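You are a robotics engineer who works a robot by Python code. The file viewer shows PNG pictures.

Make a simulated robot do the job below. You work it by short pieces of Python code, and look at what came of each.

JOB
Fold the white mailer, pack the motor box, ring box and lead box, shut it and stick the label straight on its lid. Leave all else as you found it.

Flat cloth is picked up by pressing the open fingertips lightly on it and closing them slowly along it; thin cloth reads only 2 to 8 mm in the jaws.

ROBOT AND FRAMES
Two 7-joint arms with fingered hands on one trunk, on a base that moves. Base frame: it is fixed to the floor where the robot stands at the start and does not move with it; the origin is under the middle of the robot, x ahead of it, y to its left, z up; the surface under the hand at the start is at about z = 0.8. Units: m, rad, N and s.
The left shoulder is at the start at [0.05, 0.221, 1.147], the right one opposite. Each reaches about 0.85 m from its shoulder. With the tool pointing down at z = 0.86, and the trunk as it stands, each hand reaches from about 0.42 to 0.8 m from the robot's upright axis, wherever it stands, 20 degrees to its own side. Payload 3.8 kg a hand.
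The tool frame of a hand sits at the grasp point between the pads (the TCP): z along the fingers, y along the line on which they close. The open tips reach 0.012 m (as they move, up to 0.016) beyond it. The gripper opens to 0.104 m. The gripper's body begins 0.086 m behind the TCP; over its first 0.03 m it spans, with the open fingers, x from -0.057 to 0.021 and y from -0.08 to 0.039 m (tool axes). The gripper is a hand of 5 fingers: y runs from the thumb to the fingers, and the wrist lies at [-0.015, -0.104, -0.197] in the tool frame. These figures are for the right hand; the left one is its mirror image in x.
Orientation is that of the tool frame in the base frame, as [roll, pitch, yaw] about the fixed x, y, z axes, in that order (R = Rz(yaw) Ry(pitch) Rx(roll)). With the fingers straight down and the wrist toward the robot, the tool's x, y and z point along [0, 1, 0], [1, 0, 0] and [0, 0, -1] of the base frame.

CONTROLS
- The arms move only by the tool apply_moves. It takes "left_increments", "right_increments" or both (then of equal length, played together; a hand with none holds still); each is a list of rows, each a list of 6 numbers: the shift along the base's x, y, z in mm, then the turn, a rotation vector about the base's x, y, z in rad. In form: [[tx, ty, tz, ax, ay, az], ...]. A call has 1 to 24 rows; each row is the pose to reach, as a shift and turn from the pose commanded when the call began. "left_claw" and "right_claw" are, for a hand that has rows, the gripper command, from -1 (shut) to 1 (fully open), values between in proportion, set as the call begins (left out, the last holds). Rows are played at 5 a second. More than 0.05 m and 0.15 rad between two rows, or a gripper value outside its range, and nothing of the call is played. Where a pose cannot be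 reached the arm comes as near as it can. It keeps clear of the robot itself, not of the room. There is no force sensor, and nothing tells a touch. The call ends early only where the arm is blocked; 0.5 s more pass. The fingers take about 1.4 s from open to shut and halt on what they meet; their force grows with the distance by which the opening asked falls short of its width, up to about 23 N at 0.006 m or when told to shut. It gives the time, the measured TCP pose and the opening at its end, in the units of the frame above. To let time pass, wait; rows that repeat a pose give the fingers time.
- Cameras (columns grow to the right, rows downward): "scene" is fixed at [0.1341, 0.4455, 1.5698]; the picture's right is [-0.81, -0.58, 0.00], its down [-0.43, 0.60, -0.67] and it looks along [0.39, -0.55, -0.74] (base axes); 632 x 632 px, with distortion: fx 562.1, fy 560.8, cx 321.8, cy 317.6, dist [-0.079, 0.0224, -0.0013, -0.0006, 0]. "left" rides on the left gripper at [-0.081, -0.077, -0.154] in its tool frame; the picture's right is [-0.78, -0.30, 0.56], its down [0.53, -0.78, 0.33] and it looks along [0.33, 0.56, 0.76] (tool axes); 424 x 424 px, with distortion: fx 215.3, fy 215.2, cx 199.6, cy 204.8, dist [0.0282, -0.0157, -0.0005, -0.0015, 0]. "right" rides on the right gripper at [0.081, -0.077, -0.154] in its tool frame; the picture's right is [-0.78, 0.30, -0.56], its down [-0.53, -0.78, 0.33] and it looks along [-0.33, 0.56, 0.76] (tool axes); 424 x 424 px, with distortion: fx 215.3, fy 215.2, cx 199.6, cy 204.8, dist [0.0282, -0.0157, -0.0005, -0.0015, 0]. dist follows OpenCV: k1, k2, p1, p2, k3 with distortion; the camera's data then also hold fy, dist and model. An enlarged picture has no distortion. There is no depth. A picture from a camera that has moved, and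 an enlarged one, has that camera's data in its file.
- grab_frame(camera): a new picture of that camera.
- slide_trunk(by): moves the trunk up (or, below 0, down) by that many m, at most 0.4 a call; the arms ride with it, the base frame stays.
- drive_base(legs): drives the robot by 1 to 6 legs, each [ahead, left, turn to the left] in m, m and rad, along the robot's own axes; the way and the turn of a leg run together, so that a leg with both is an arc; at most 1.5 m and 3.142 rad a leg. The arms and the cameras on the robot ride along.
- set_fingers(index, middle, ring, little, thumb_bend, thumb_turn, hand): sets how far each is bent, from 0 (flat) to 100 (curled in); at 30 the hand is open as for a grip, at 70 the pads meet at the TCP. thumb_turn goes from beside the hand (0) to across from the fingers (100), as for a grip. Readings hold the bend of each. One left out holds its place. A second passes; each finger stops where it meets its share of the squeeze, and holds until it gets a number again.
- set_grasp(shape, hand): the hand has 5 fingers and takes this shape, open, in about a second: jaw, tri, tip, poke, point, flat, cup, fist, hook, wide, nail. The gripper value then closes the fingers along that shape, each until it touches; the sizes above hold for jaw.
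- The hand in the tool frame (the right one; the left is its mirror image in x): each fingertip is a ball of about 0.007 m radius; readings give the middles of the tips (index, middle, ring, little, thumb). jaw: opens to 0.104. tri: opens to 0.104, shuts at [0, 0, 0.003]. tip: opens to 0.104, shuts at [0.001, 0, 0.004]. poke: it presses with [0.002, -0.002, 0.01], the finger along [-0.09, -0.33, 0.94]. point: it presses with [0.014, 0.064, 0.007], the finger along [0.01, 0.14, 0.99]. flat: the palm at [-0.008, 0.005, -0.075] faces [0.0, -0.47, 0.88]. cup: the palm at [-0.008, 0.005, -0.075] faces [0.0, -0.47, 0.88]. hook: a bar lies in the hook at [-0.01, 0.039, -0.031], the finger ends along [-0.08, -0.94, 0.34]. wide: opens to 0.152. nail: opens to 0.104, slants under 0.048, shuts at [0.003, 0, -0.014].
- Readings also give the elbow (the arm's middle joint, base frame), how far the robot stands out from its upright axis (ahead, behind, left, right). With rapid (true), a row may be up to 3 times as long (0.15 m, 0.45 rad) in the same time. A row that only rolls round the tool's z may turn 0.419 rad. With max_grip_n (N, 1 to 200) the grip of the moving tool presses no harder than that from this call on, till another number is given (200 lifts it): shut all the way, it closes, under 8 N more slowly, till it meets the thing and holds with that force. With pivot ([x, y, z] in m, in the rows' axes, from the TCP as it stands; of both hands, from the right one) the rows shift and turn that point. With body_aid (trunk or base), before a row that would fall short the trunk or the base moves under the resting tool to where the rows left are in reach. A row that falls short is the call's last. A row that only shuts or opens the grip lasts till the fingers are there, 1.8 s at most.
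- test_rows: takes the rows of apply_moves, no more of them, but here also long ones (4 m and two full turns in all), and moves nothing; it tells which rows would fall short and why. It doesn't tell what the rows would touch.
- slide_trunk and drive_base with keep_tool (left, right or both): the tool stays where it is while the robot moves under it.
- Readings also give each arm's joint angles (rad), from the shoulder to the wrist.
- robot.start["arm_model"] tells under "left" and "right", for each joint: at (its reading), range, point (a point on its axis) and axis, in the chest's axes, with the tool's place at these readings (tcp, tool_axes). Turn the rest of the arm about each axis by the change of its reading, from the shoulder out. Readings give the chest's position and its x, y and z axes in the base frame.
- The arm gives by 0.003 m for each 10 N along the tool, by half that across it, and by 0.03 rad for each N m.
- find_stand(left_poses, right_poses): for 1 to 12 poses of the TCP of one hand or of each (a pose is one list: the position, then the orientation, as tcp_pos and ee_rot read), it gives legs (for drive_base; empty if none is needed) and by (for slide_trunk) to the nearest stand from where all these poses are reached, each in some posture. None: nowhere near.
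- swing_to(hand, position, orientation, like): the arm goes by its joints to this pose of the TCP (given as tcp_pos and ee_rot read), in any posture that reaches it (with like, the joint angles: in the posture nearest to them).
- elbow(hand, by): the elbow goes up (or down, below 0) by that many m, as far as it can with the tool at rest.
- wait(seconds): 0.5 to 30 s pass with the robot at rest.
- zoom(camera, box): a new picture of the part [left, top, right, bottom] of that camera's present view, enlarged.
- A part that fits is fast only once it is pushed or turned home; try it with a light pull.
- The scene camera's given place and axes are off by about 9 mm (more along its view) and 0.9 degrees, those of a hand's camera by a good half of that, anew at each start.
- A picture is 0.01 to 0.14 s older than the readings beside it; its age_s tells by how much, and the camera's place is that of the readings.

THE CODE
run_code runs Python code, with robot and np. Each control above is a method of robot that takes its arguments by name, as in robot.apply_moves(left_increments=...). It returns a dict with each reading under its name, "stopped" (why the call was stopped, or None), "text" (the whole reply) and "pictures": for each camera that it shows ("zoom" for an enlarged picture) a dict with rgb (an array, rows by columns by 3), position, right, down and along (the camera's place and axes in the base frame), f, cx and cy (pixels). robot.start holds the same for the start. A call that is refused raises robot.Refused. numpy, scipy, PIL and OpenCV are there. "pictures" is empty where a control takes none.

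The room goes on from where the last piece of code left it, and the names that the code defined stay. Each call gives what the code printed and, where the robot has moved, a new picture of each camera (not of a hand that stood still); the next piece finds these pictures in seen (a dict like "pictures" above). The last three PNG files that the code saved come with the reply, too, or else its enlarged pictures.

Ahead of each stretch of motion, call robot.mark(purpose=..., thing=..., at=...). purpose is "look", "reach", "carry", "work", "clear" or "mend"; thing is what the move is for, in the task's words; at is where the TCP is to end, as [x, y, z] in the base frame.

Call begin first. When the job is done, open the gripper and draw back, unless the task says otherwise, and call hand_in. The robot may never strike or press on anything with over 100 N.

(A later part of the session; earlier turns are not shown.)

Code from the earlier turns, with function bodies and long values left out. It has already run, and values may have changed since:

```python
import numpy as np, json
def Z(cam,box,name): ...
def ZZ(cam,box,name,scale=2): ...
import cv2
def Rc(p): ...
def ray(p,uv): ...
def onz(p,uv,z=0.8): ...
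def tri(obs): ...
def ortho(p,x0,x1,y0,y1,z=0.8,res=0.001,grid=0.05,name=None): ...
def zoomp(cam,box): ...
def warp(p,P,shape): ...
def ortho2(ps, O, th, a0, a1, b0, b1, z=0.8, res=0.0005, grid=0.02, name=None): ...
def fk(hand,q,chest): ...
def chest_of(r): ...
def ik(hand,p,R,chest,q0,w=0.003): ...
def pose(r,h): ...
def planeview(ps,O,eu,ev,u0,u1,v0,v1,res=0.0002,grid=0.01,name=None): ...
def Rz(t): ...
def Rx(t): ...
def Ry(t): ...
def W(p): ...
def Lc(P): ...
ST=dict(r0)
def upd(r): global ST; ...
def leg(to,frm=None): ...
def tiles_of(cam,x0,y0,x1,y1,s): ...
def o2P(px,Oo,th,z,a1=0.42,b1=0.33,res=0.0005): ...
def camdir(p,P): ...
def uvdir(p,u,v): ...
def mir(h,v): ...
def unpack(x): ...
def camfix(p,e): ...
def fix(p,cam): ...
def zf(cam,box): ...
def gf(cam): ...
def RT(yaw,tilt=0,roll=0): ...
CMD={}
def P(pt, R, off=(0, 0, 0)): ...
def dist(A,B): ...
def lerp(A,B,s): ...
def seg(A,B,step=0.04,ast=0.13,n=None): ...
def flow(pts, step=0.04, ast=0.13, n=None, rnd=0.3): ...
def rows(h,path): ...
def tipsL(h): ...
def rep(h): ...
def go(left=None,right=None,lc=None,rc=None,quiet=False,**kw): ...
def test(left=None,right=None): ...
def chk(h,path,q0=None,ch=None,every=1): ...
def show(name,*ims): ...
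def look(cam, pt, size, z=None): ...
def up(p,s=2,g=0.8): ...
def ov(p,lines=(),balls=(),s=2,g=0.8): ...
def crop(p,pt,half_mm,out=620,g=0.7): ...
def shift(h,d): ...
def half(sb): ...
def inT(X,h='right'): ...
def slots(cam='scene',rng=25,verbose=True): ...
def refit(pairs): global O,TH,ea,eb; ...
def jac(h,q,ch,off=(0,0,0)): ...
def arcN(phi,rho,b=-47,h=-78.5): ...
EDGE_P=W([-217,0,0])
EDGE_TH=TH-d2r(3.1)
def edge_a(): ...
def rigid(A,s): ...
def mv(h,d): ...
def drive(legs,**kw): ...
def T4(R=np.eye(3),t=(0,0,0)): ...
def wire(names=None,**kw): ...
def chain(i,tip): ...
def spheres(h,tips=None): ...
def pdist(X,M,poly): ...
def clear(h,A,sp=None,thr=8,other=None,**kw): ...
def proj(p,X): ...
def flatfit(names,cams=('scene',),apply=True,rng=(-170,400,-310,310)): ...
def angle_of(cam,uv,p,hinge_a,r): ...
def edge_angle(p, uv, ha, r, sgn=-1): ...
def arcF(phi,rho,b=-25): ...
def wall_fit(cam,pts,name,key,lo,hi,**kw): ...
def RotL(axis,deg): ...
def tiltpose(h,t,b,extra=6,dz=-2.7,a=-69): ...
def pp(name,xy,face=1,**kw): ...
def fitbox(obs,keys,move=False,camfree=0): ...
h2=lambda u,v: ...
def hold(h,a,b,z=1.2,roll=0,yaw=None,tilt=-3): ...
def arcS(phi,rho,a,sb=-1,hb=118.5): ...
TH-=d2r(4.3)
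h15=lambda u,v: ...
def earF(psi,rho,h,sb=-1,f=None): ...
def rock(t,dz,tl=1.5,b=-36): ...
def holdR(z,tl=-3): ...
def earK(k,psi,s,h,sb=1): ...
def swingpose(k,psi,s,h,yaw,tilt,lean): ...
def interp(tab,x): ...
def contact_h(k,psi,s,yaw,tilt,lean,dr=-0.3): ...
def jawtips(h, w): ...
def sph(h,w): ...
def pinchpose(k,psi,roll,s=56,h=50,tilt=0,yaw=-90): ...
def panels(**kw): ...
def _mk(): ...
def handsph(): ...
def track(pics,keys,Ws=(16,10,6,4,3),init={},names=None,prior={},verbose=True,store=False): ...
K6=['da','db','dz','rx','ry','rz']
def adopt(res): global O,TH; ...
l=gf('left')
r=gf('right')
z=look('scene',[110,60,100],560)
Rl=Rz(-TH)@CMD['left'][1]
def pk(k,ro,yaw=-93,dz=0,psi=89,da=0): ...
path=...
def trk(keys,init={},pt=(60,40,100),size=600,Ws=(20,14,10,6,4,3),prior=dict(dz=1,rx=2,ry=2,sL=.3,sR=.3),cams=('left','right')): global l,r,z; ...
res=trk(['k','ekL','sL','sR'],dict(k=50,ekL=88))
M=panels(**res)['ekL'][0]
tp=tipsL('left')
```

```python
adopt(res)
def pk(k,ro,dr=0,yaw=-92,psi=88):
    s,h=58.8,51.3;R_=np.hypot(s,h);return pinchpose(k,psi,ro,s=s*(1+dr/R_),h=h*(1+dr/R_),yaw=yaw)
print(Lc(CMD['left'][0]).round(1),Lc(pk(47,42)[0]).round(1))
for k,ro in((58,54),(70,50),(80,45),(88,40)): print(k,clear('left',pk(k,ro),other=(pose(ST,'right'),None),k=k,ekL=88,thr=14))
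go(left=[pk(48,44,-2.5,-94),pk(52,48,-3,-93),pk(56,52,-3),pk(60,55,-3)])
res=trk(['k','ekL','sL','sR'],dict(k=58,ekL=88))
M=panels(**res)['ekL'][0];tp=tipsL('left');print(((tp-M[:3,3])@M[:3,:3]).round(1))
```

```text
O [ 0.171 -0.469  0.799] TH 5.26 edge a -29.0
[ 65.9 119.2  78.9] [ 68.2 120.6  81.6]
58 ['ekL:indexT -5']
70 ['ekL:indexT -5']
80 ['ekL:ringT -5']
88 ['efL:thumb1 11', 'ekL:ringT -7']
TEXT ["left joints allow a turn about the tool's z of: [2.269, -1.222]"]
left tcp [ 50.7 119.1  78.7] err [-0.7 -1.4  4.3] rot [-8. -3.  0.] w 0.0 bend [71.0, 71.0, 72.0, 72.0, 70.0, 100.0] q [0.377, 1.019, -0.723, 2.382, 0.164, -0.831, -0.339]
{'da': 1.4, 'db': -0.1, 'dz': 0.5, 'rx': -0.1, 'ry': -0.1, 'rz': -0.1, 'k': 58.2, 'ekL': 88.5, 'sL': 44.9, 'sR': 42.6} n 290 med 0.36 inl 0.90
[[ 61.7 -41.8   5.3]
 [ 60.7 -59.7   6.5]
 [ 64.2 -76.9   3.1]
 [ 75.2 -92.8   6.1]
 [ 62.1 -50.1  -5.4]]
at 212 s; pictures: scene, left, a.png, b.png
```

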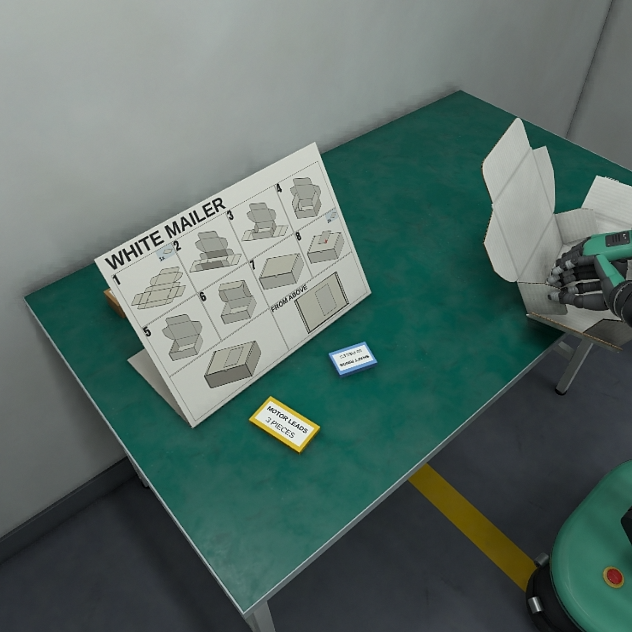

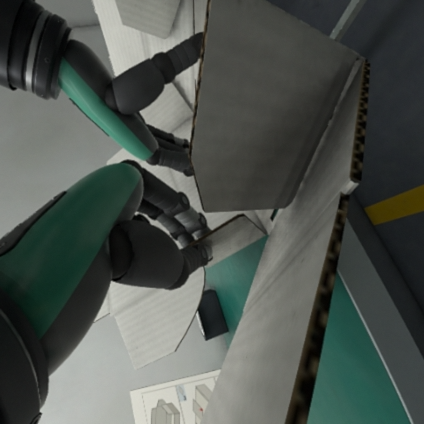

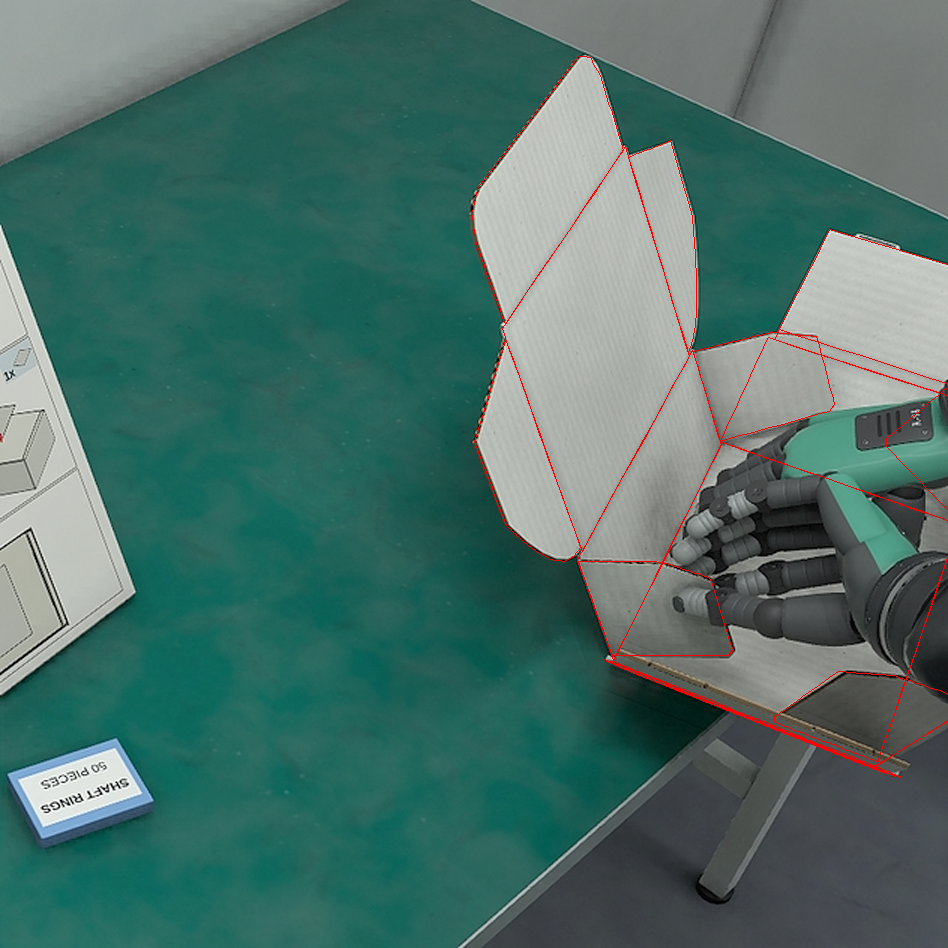

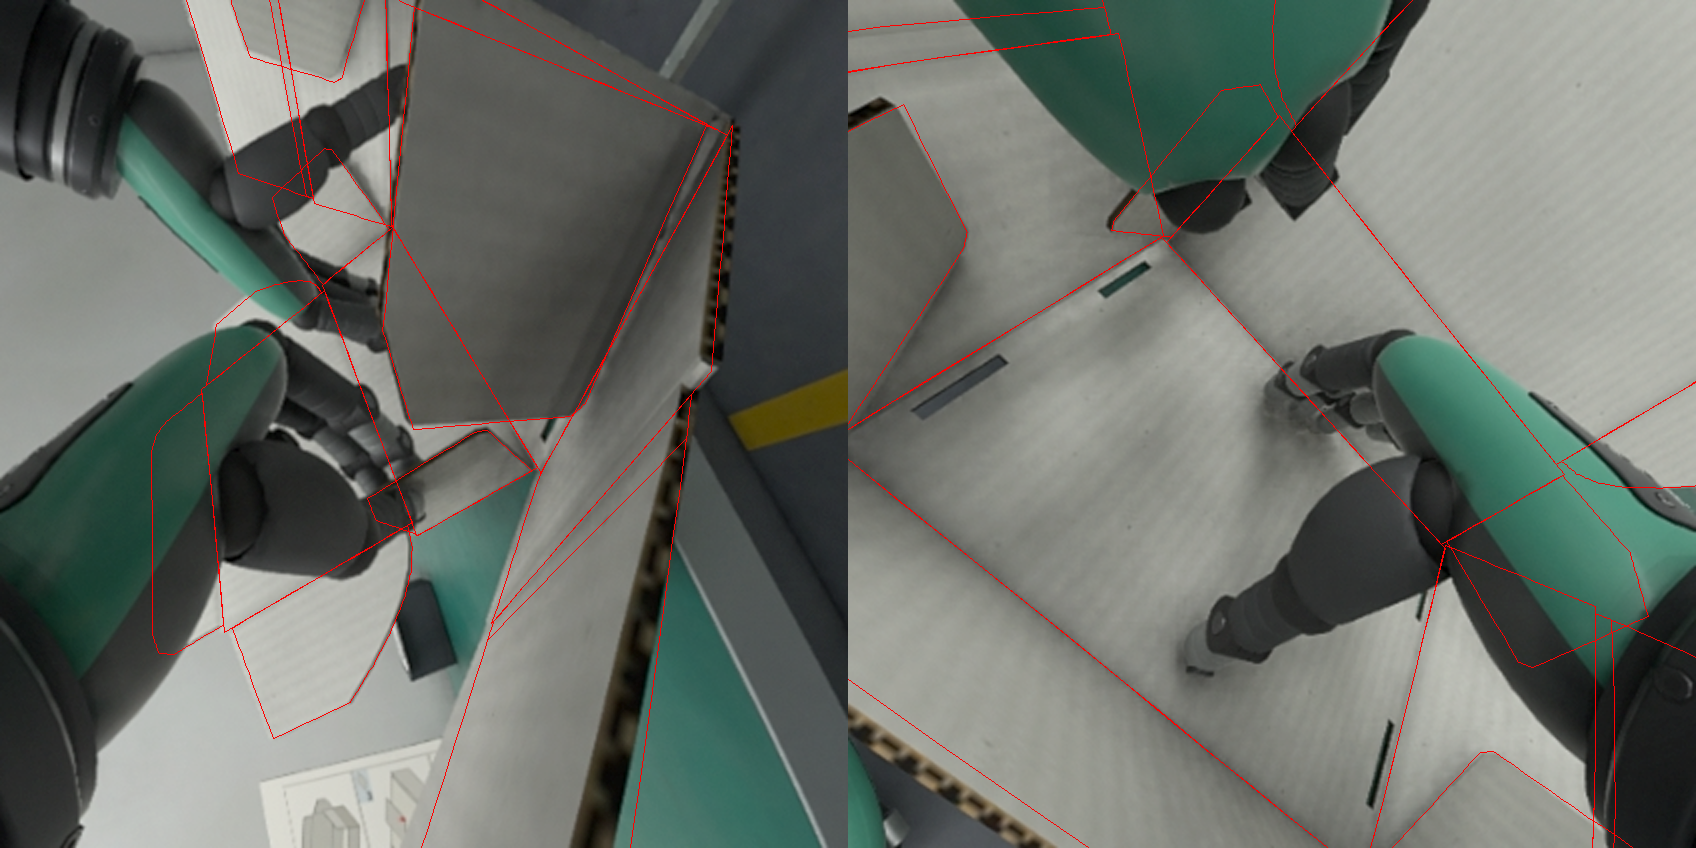

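```python
adopt(res)
upd(robot.set_fingers(hand='left',index=75,middle=75,thumb_bend=75,ring=52,little=52));rep('left')
M=panels()['ekL'][0];tp=tipsL('left');E=((tp-M[:3,3])@M[:3,:3]);print(E.round(1))
def pk(k,ro,dr=0,yaw=-92,psi=88):
    s,h=60.5,50.3;R_=np.hypot(s,h);return pinchpose(k,psi,ro,s=s*(1+dr/R_),h=h*(1+dr/R_),yaw=yaw)
print(Lc(CMD['left'][0]).round(1),Lc(pk(60,55,-3)[0]).round(1))
if E[4,2]>-7.5 and E[0,2]<9:
    go(left=[pk(63,55,-3.5),pk(67,54,-3.5),pk(71,52,-3.5),pk(75,50,-3.5)])
res=trk(['k','ekL','sL','sR'],dict(k=72,ekL=88))
M=panels(**res)['ekL'][0];tp=tipsL('left');print(((tp-M[:3,3])@M[:3,:3]).round(1))
```

```text
O [ 0.172 -0.469  0.799] TH 5.16 edge a -30.4
left tcp [ 51.2 120.5  78.7] err [ 1.4 -0.2  4.3] rot [-5. -3.  1.] w 0.0002 bend [70.0, 70.0, 63.0, 60.0, 71.0, 100.0] q [0.377, 1.018, -0.724, 2.381, 0.161, -0.833, -0.34]
[[ 61.4 -45.8   7.6]
 [ 60.8 -62.9   6.8]
 [ 63.5 -77.8  17.9]
 [ 72.7 -92.5  23.7]
 [ 62.3 -52.2  -6.3]]
[ 49.8 120.7  74.4] [ 49.5 120.5  74.4]
TEXT ["left joints allow a turn about the tool's z of: [2.269, -1.571]"]
left tcp [ 33.5 118.   71.6] err [ 1.  -2.5  6.5] rot [ -5. -11.  -3.] w 0.0008 bend [70.0, 71.0, 60.0, 58.0, 72.0, 100.0] q [0.384, 1.023, -0.731, 2.405, 0.241, -0.871, -0.337]
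{'da': -1.0, 'db': -3.4, 'dz': 0.9, 'rx': -0.1, 'ry': -0.0, 'rz': 1.7, 'k': 66.7, 'ekL': 89.2, 'sL': 45.2, 'sR': 42.0} n 290 med 0.40 inl 0.92
[[ 63.8 -41.8   7.1]
 [ 59.  -59.1   6.9]
 [ 57.  -73.9  21.9]
 [ 63.6 -90.2  25.1]
 [ 62.8 -49.6  -5.4]]
at 214 s; pictures: scene, left, a.png, b.png
```

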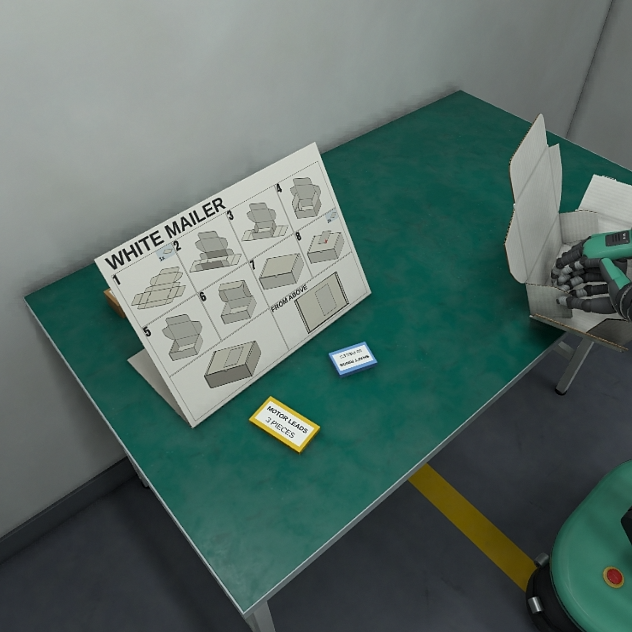

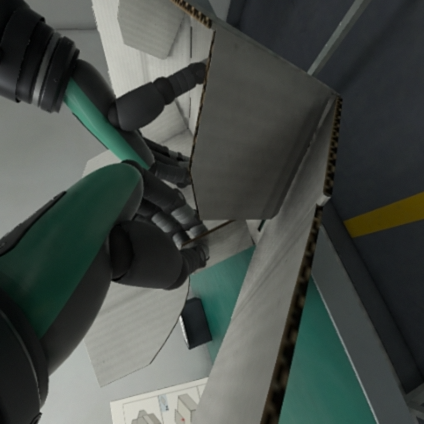

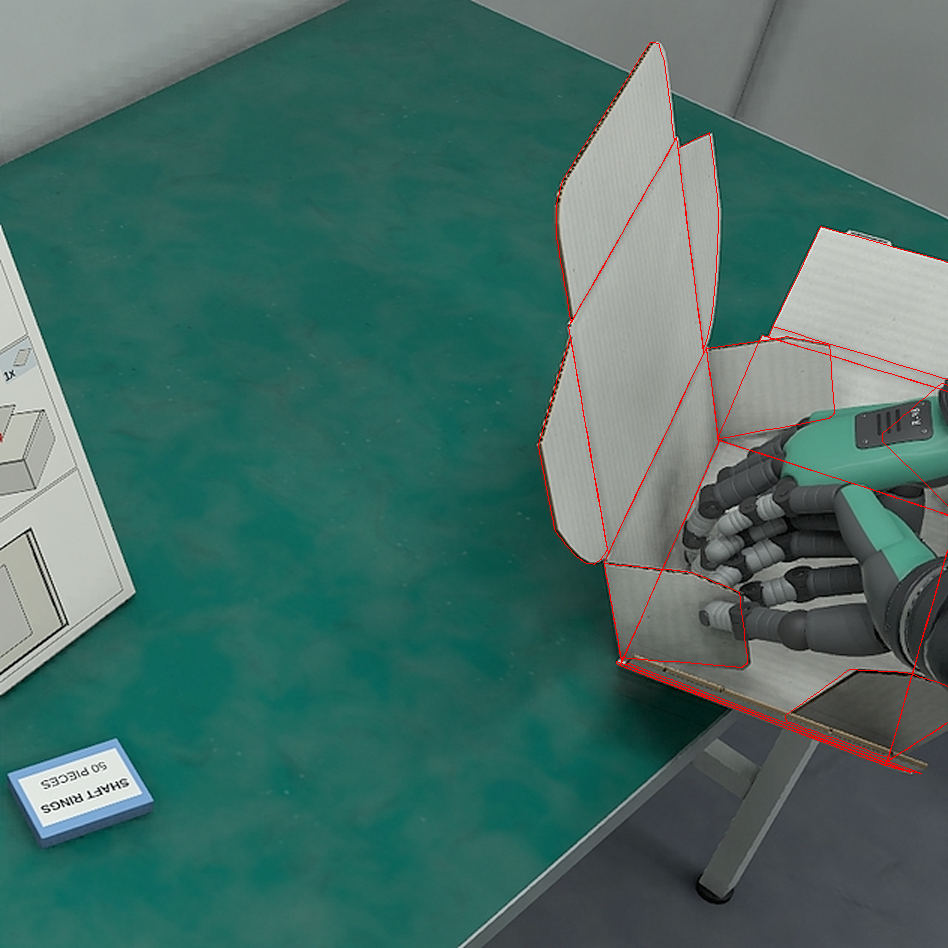

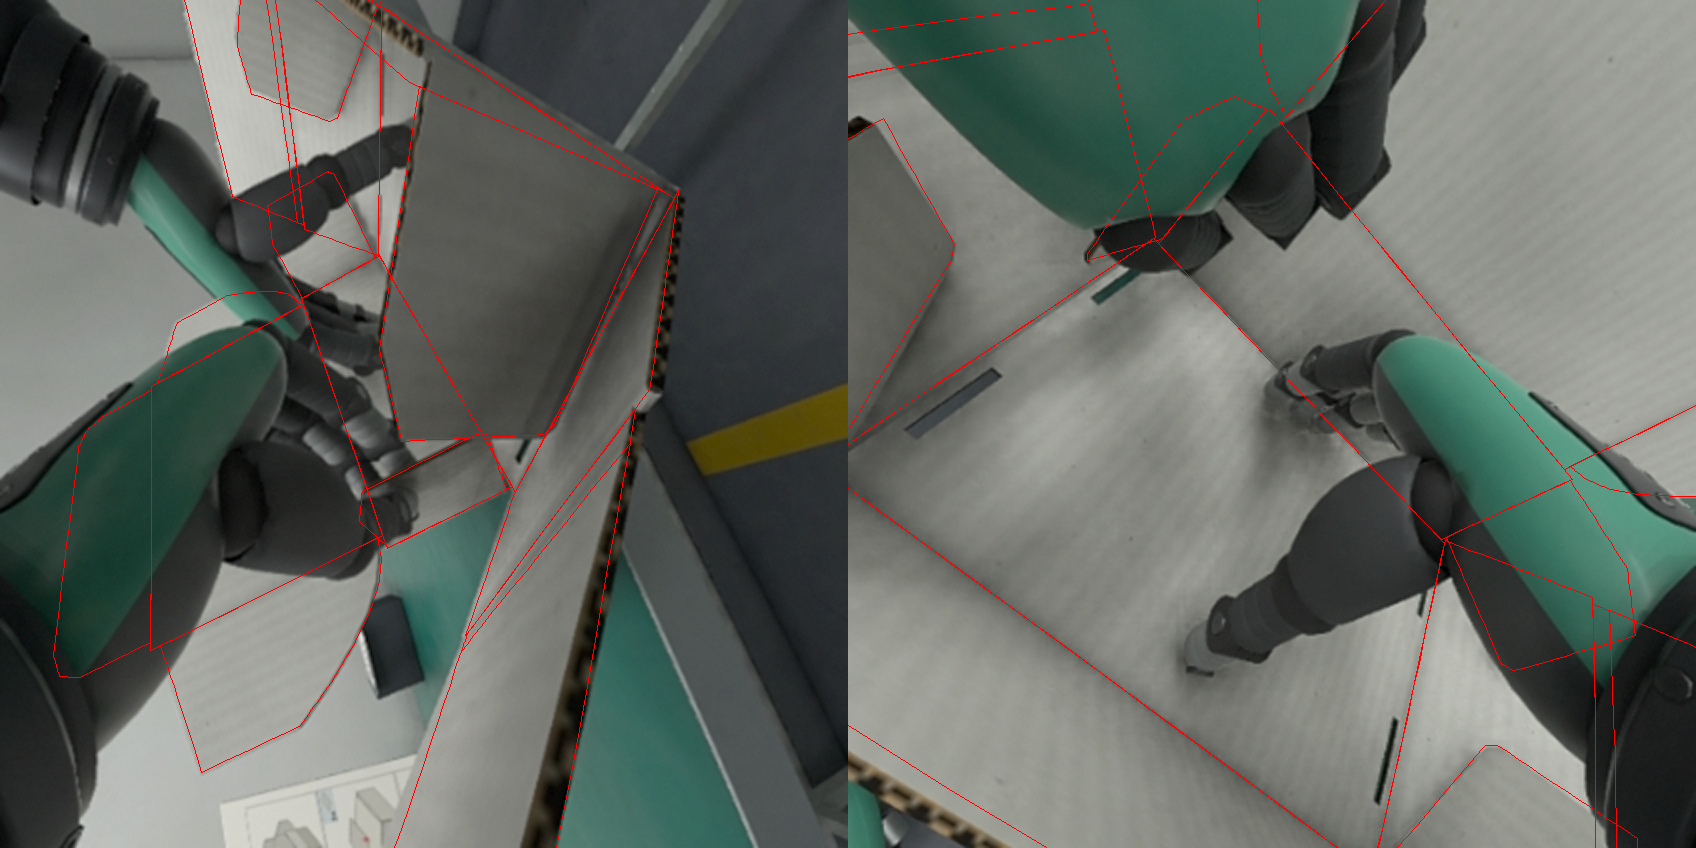

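```python
adopt(res)
def pk(k,ro,dr=0,yaw=-93,psi=88):
    s,h=62,50;R_=np.hypot(s,h);return pinchpose(k,psi,ro,s=s*(1+dr/R_),h=h*(1+dr/R_),yaw=yaw)
print(Lc(CMD['left'][0]).round(1),Lc(pk(71,50,-6)[0]).round(1))
for k in (80,88): print(k,clear('left',pk(k,49),other=(pose(ST,'right'),None),k=k,ekL=88,thr=14),clear('right',pose(ST,'right'),k=k,thr=10))
go(left=[pk(75,50,-6),pk(80,50,-5),pk(84,49.5,-4),pk(87,49,-3.5)])
res=trk(['k','ekL','ekR','sL','sR'],dict(k=83,ekL=88),cams=('left',))
M=panels(**res)['ekL'][0];tp=tipsL('left');print(((tp-M[:3,3])@M[:3,:3]).round(1))
```

```text
O [ 0.171 -0.472  0.799] TH 6.86 edge a -30.4
[ 37.1 122.9  65.1] [ 36.7 120.5  66.1]
80 ['efL:thumb0 12', 'ekL:thumbT -5'] ['base:middleT -0', 'k:ringT 5', 'table:middleT 3']
88 ['efL:thumb0 2', 'ekL:thumbT -5'] ['base:middleT -0', 'k:littleT 1', 'table:middleT 3']
TEXT ["left joints allow a turn about the tool's z of: [2.094, -1.745]"]
left tcp [ 20.6 120.1  61.1] err [ 1.4 -0.5  6.5] rot [-7. -8. -5.] w 0.0009 bend [70.0, 71.0, 60.0, 58.0, 72.0, 100.0] q [0.342, 0.998, -0.752, 2.429, 0.171, -0.913, -0.307]
{'da': -0.1, 'db': 2.2, 'dz': 1.8, 'rx': 0.2, 'ry': -1.0, 'rz': 0.5, 'k': 82.3, 'ekL': 90.4, 'ekR': 72.8, 'sL': 46.0, 'sR': 34.5} n 97 med 0.35 inl 0.83
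[[ 64.  -43.1   8. ]
 [ 54.1 -58.1   7.9]
 [ 47.9 -71.6  23.1]
 [ 49.3 -89.1  26.3]
 [ 60.5 -50.2  -4.5]]
at 215 s; pictures: scene, left, a.png, b.png
```

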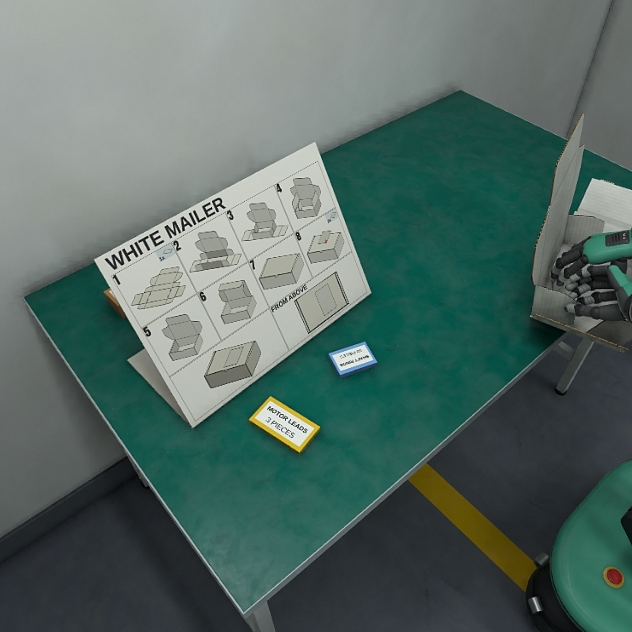

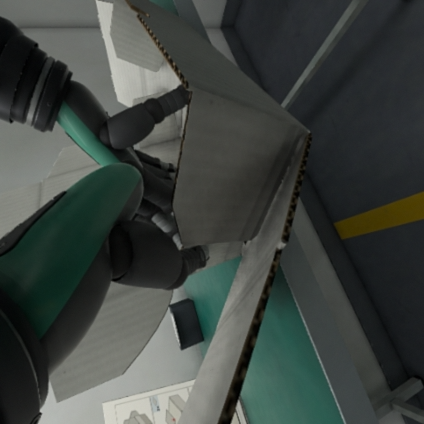

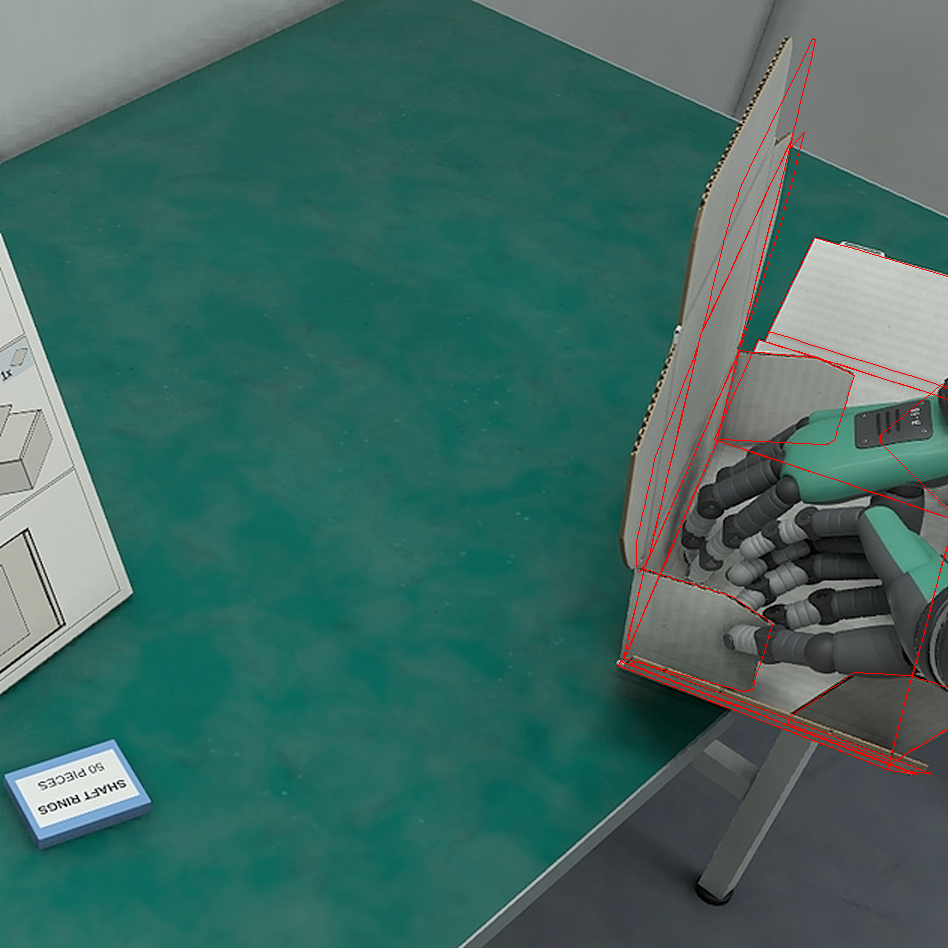

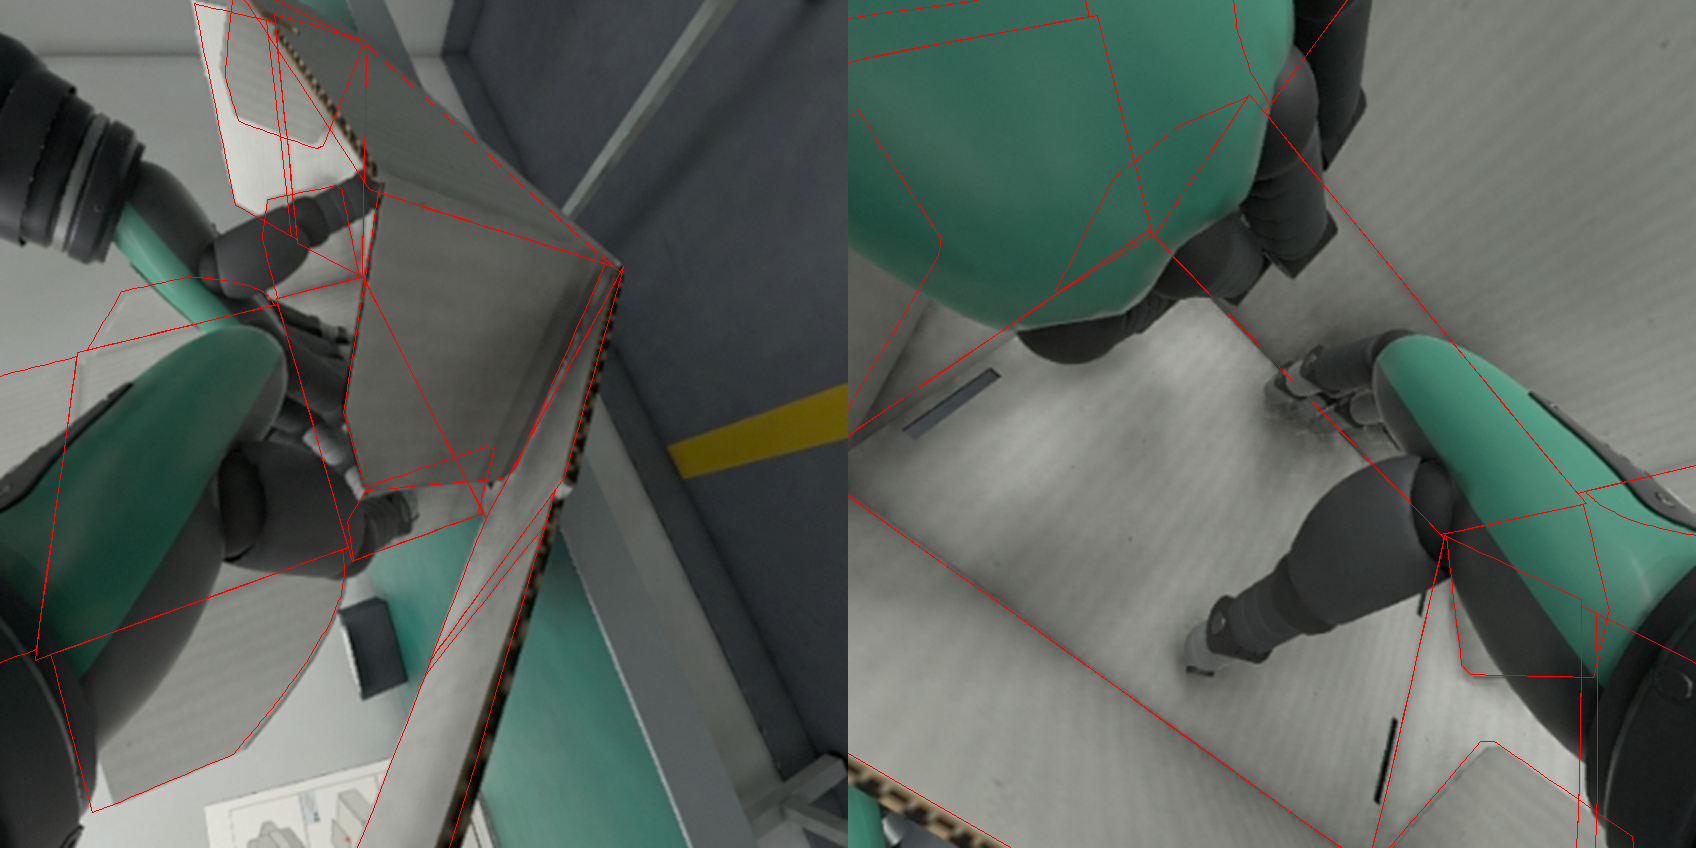

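```python
def trk(keys,init={},pt=(60,40,100),size=600,Ws=(20,14,10,6,4,3),prior={},cams=('left','right'),free=False,fresh=True,names=None):
    global l,r,z
    if fresh: l=gf('left');r=gf('right');z=look('scene',list(pt),size)
    pr=dict(dz=1,rx=2,ry=2,sL=.3,sR=.3) if free else dict(dz=3,rx=30,ry=30,sL=.2,sR=.2);pr.update(prior)
    res=track([p for c,p in(('left',l),('right',r)) if c in cams]+[z],K6+keys,init=init,Ws=Ws,prior=pr,names=names)
    show('a',ov(z,wire(**res),s=1.5));show('b',ov(l,wire(**res)),ov(r,wire(**res)));return res
res=trk(['k','ekL','ekR','sL','sR'],dict(k=80.5,ekL=89,ekR=73,sR=35),fresh=False,Ws=(6,4,3))
print(Lc(CMD['right'][0]).round(1),(Rz(-TH)@CMD['right'][1]).round(2))
RA=P([-62,-112,116],RT(22,6))
wp=[CMD['right'],mv('right',[-4,-6,30]),mv('right',[-14,-25,100]),RA]
pr_=flow(wp,step=0.035,ast=0.12)
for A in pr_: print(Lc(A[0]).round(0),clear('right',A,other=(pose(ST,'left'),None),thr=12,k=88,sR=35))
chk('right',pr_,every=3)
```

```text
{'da': 0.1, 'db': -0.1, 'dz': 0.3, 'rx': 0.0, 'ry': -0.0, 'rz': 0.1, 'k': 81.5, 'ekL': 91.0, 'ekR': 73.6, 'sL': 45.2, 'sR': 34.6} n 123 med 0.30 inl 0.87
[0.  7.8 7.4] [[-0.21  0.98 -0.05]
 [ 0.98  0.21 -0.01]
 [-0.   -0.05 -1.  ]]
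[-4.  1. 40.] ['k:littleT 9']
[-9. -8. 73.] []
[-17. -22. 102.] []
[-31. -51. 110.] []
[-47. -82. 113.] []
[ -62. -112.  116.] []
0 [ 0.71  0.4  -0.84  1.99  0.48 -1.47  0.45] e0.0 elb [-339. -217.  124.] wr [-93. -33. 243.]
3 [ 0.7   0.56 -0.64  2.19  0.69 -1.54  0.35] e0.0 elb [-363. -257.  142.] wr [-128.  -95.  307.]
5 [ 0.47  0.8  -0.36  2.29  0.93 -1.33  0.11] e0.0 elb [-441. -295.  156.] wr [-172. -172.  301.]
at 215 s; pictures: a.png, b.png
```

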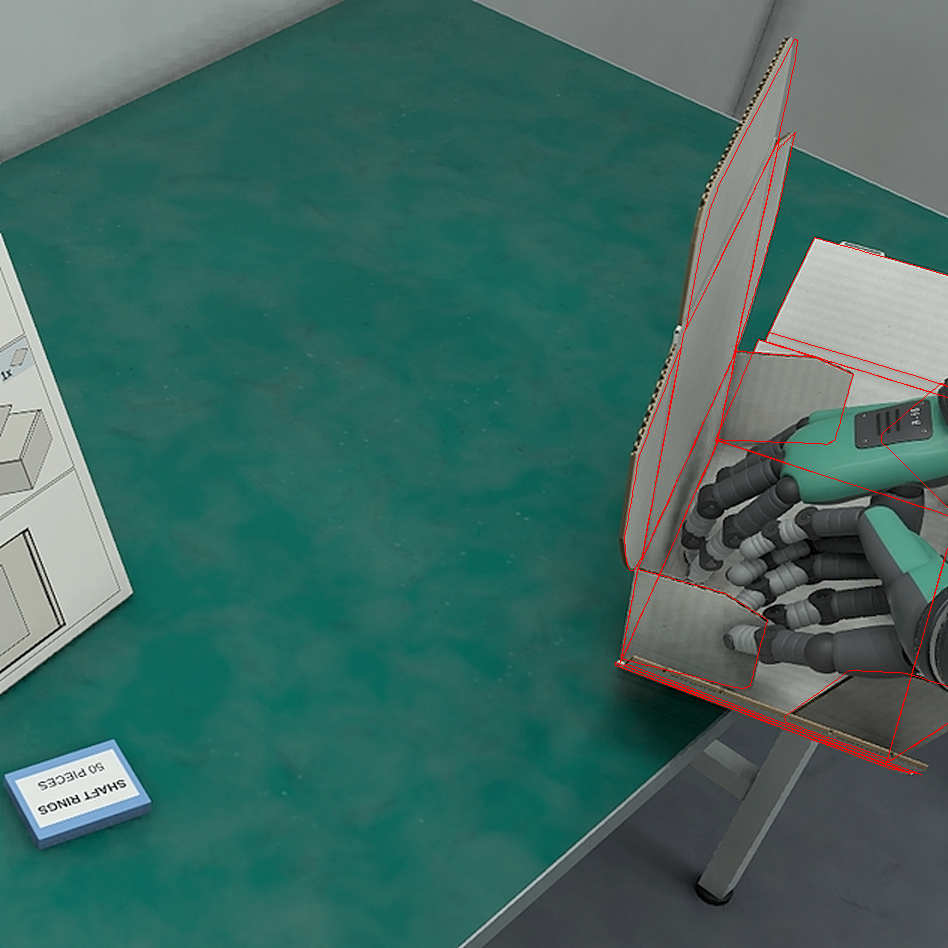

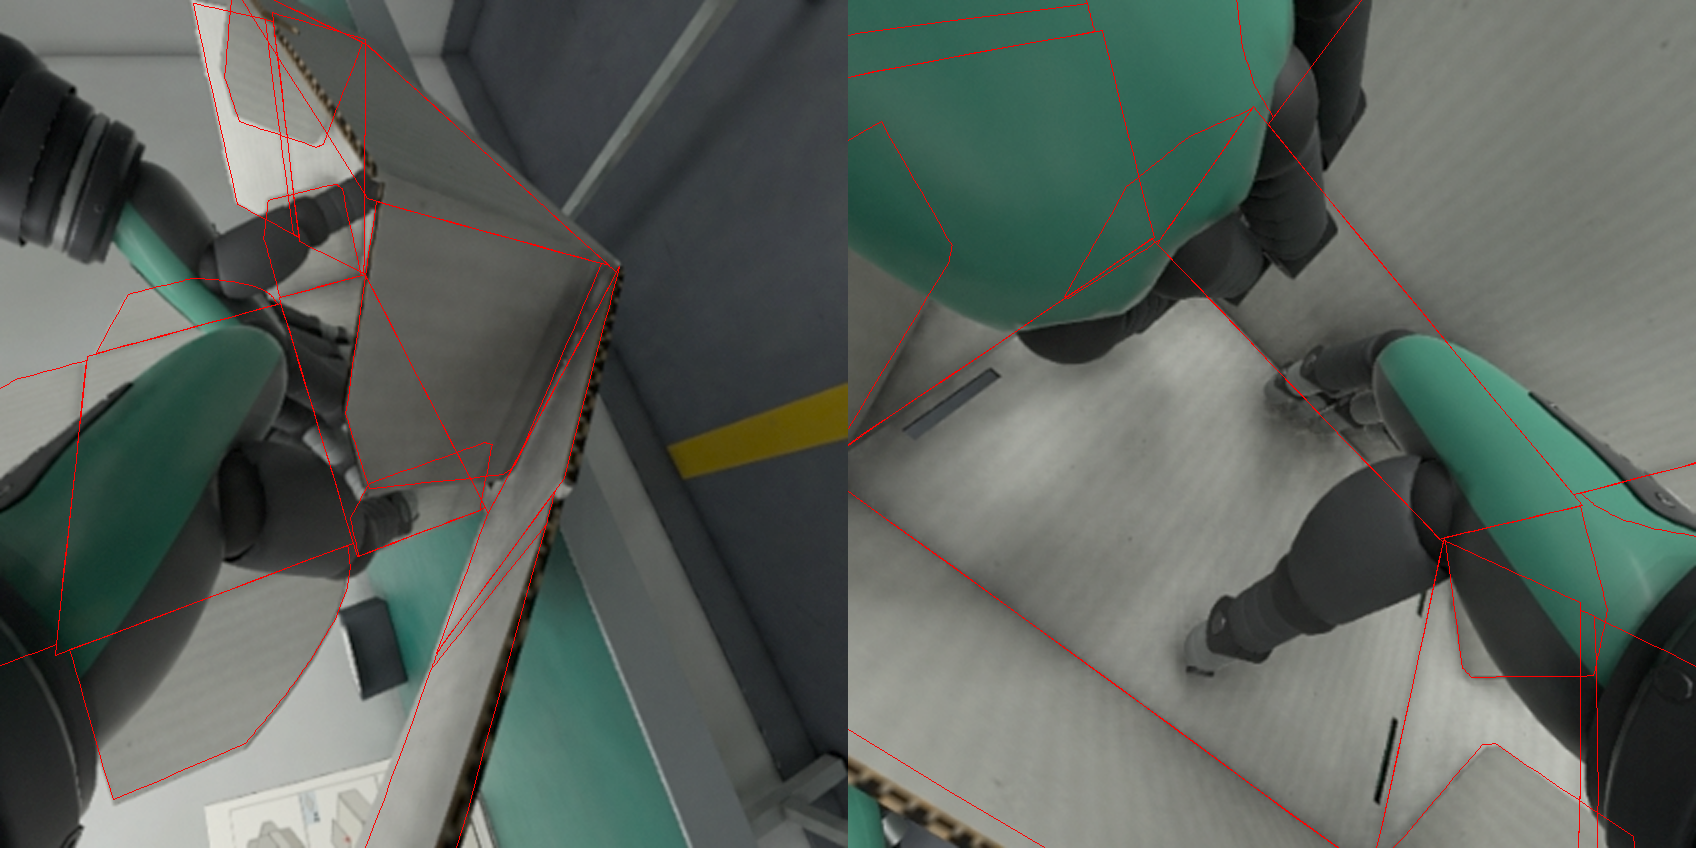

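```python
adopt(res)
robot.mark(purpose='reach',thing='white mailer: right ears, to hold both walls upright',at=RA[0].tolist())
go(left=[pk(90,48.5,-3),pk(92.5,48,-2.5)],right=[CMD['right'],CMD['right']]+pr_)
upd(robot.set_grasp(shape='flat',hand='right'));rep('right');print(np.array(ST['right_fingertips'])*1000)
res=trk(['k','f','ekL','ekR','efL','efR','sL','sR'],dict(k=87.5,ekL=89,ekR=75,sR=28),Ws=(12,8,6,4,3))
```

```text
O [ 0.171 -0.472  0.799] TH 6.96 edge a -30.6
TEXT ["left joints allow a turn about the tool's z of: [4.189, -1.745]", "right joints allow a turn about the tool's z of: [1.222, -3.491]"]
left tcp [ 13.4 119.1  57.3] err [-0.4 -1.5  7.7] rot [ -9. -12.  -1.] w 0.0009 bend [70.0, 71.0, 60.0, 58.0, 72.0, 100.0] q [0.33, 0.993, -0.756, 2.436, 0.164, -0.925, -0.297]
right tcp [ -62.5 -111.5  115.4] err [-0.2  0.3 -0.6] rot [ 2. -7.  4.] w 0.1013 bend [32.0, 30.0, 30.0, 31.0, 30.0, 97.0] q [0.48, 0.838, -0.387, 2.297, 0.946, -1.288, 0.133]
right tcp [ -62.5 -111.4  115.5] err [-0.2  0.4 -0.5] rot [ 1. -8.  4.] w 0.0002 bend [1.0, 3.0, 3.0, 6.0, 33.0, 8.0] q [0.483, 0.838, -0.387, 2.297, 0.948, -1.292, 0.134]
[[ 12.   94.5 -22.6]
 [-10.5 101.7 -14.9]
 [-32.7  93.8 -20.7]
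 [-52.4  70.8 -31.5]
 [ 45.8  54.1 -45.8]]
{'da': -0.4, 'db': 0.4, 'dz': 1.1, 'rx': 0.0, 'ry': -0.0, 'rz': 1.0, 'k': 84.3, 'f': 66.6, 'ekL': 90.7, 'ekR': 73.0, 'efL': 70.6, 'efR': 71.4, 'sL': 45.2, 'sR': 24.1} n 230 med 0.45 inl 0.91
at 218 s; pictures: scene, right, left, a.png, b.png
```

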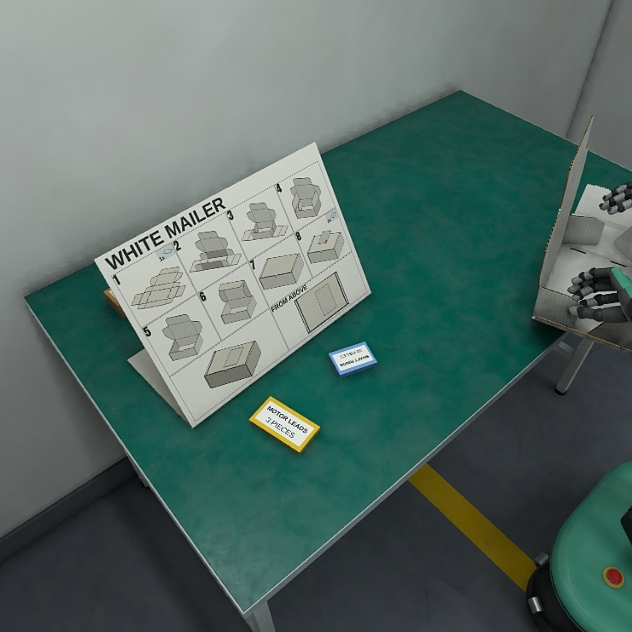

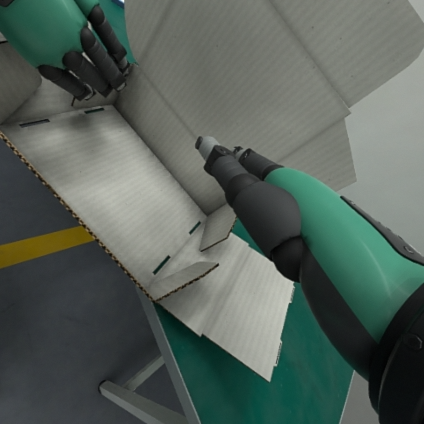

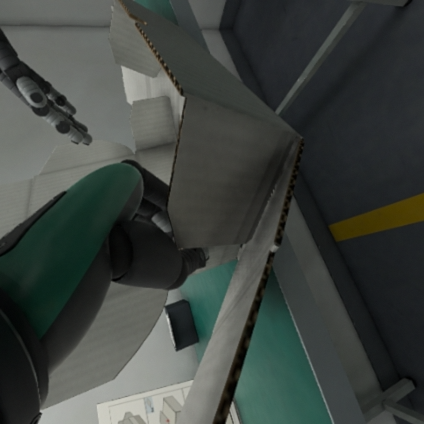

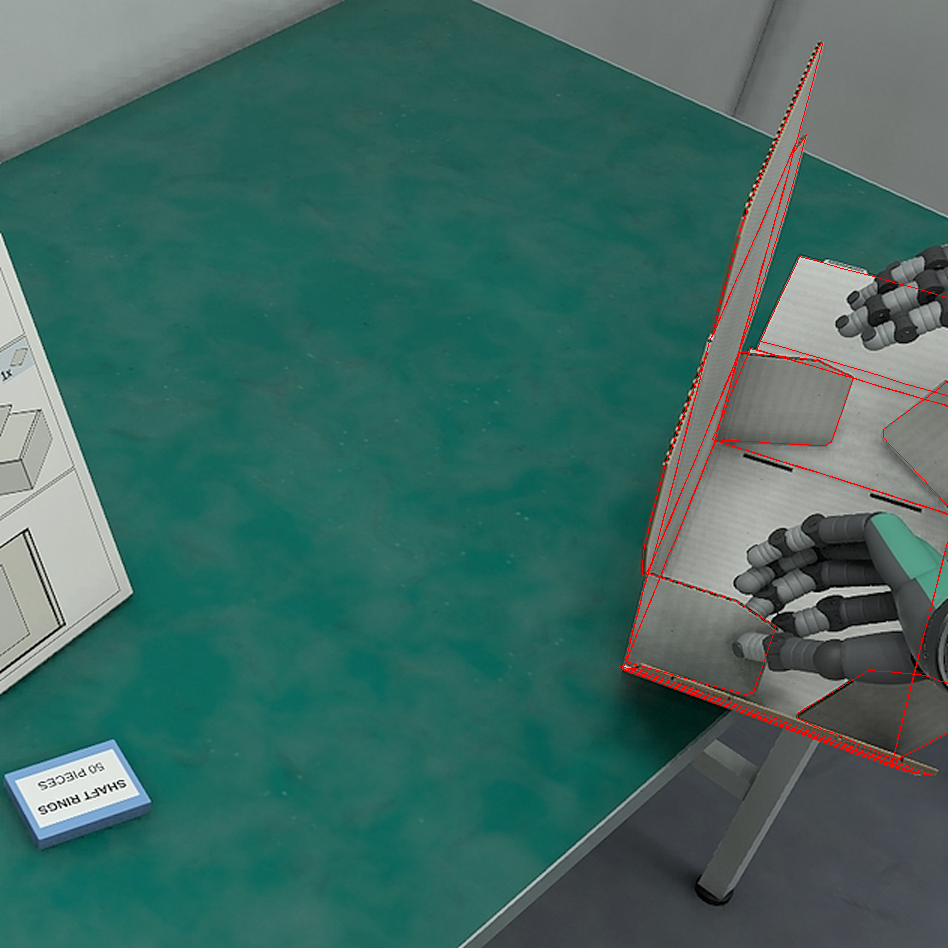

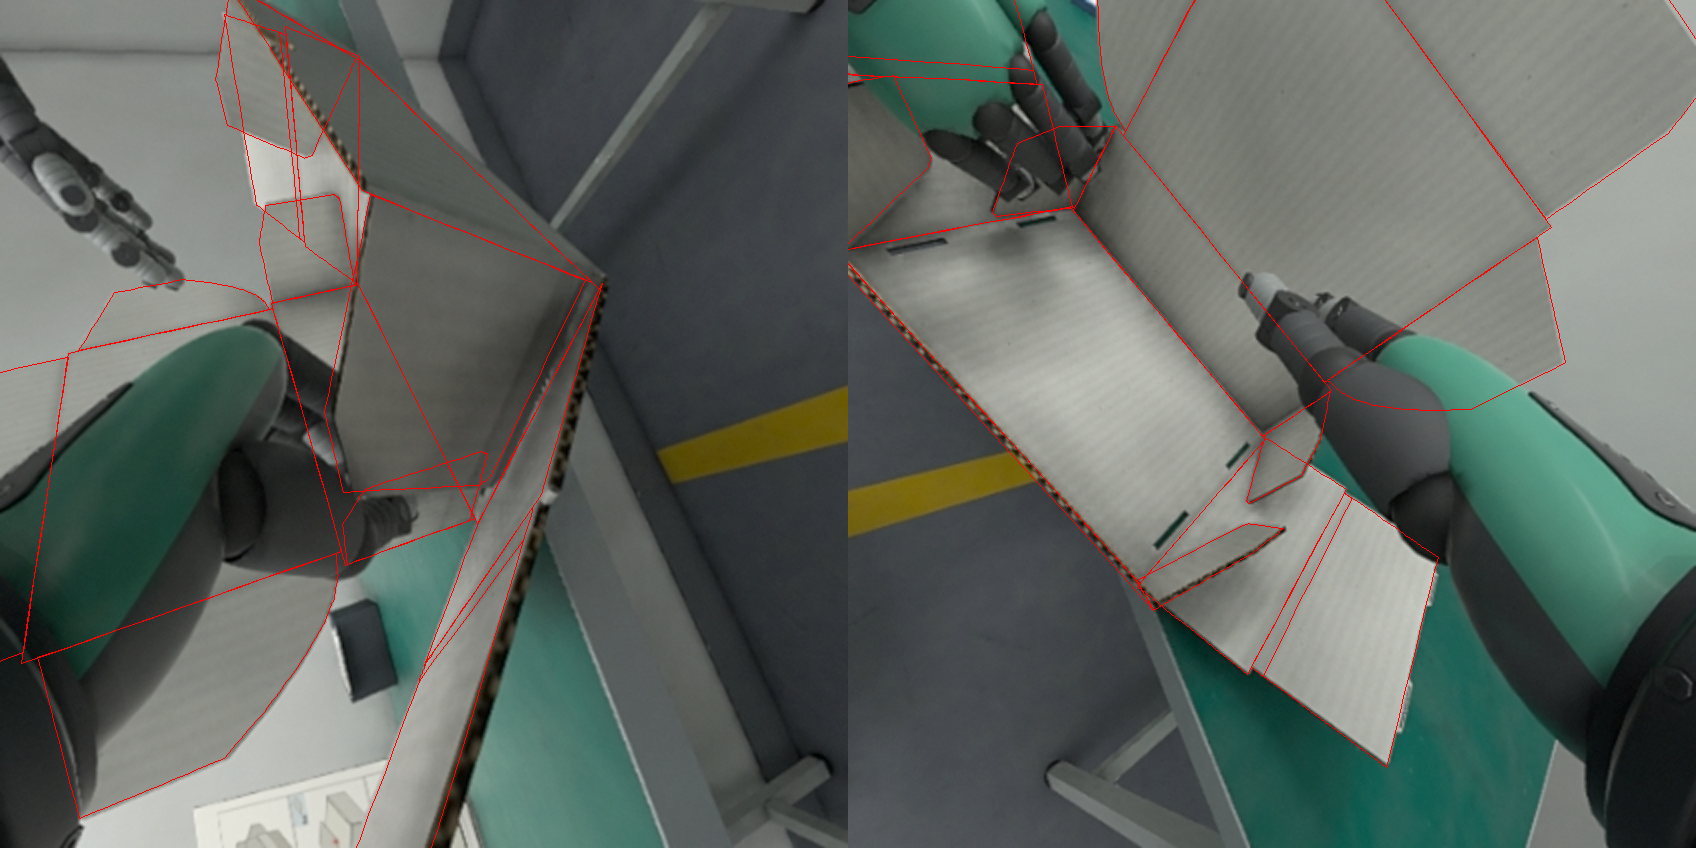

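```python
adopt(res)
print(clear('left',pose(ST,'left'),thr=20))
nm,C,rr=spheres('left');t,R=pose(ST,'left');X=Lc(C/1000@R.T+t)
for n,x,q in zip(nm,X,rr):
    if n.startswith('thumb'): print(n,x.round(0),q)
print('ear corners',pp('efL',[74,60.7],0).round(1),pp('efL',[49,73.2],0).round(1))
def sphov(p,h,s=2,sel=('thumb','index','palm'),lines=None):
    im=ov(p,lines if lines is not None else wire(),s=s);nm,C,rr=spheres(h);t,R=pose(ST,h);Xw=C/1000@R.T+t
    for n,x,q in zip(nm,Xw,rr):
        if n.startswith(sel):
            u=(proj(p,x)[0]+.5)*s-.5
            if abs(u).max()<5000: cv2.circle(im,tuple(u.round().astype(int).tolist()),int(q/1000*p['f']*s/np.linalg.norm(x-p['position'])),(255,255,0),1)
    return im
show('a',sphov(look('scene',[-30,135,85],200),'left',1.5,('thumb',)))
show('b',sphov(look('left',[-35,140,85],110),'left',2,('thumb',)),sphov(look('right',[-30,125,90],200),'left',2))
```

```text
O [ 0.171 -0.472  0.799] TH 7.96 edge a -30.1
['efL:thumb0 3', 'ekL:thumbT -5']
thumb0 [-59. 148. 120.] 15.0
thumb0 [-49. 147. 112.] 14.25
thumb0 [-40. 147. 105.] 13.5
thumb0 [-30. 147.  97.] 12.75
thumb1 [-20. 147.  90.] 12.0
thumb1 [-14. 145.  85.] 11.375
thumb1 [ -8. 143.  80.] 10.75
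thumb1 [ -2. 141.  75.] 10.125
thumb2 [  5. 139.  70.] 9.5
thumb2 [  8. 135.  67.] 9.25
thumb2 [ 12. 131.  64.] 9.0
thumb2 [ 15. 127.  61.] 8.75
thumbT [ 18. 123.  58.] 8.5
ear corners [-38.5 143.1  84.9] [-65.2 134.8  87. ]
at 218 s; pictures: a.png, b.png
```

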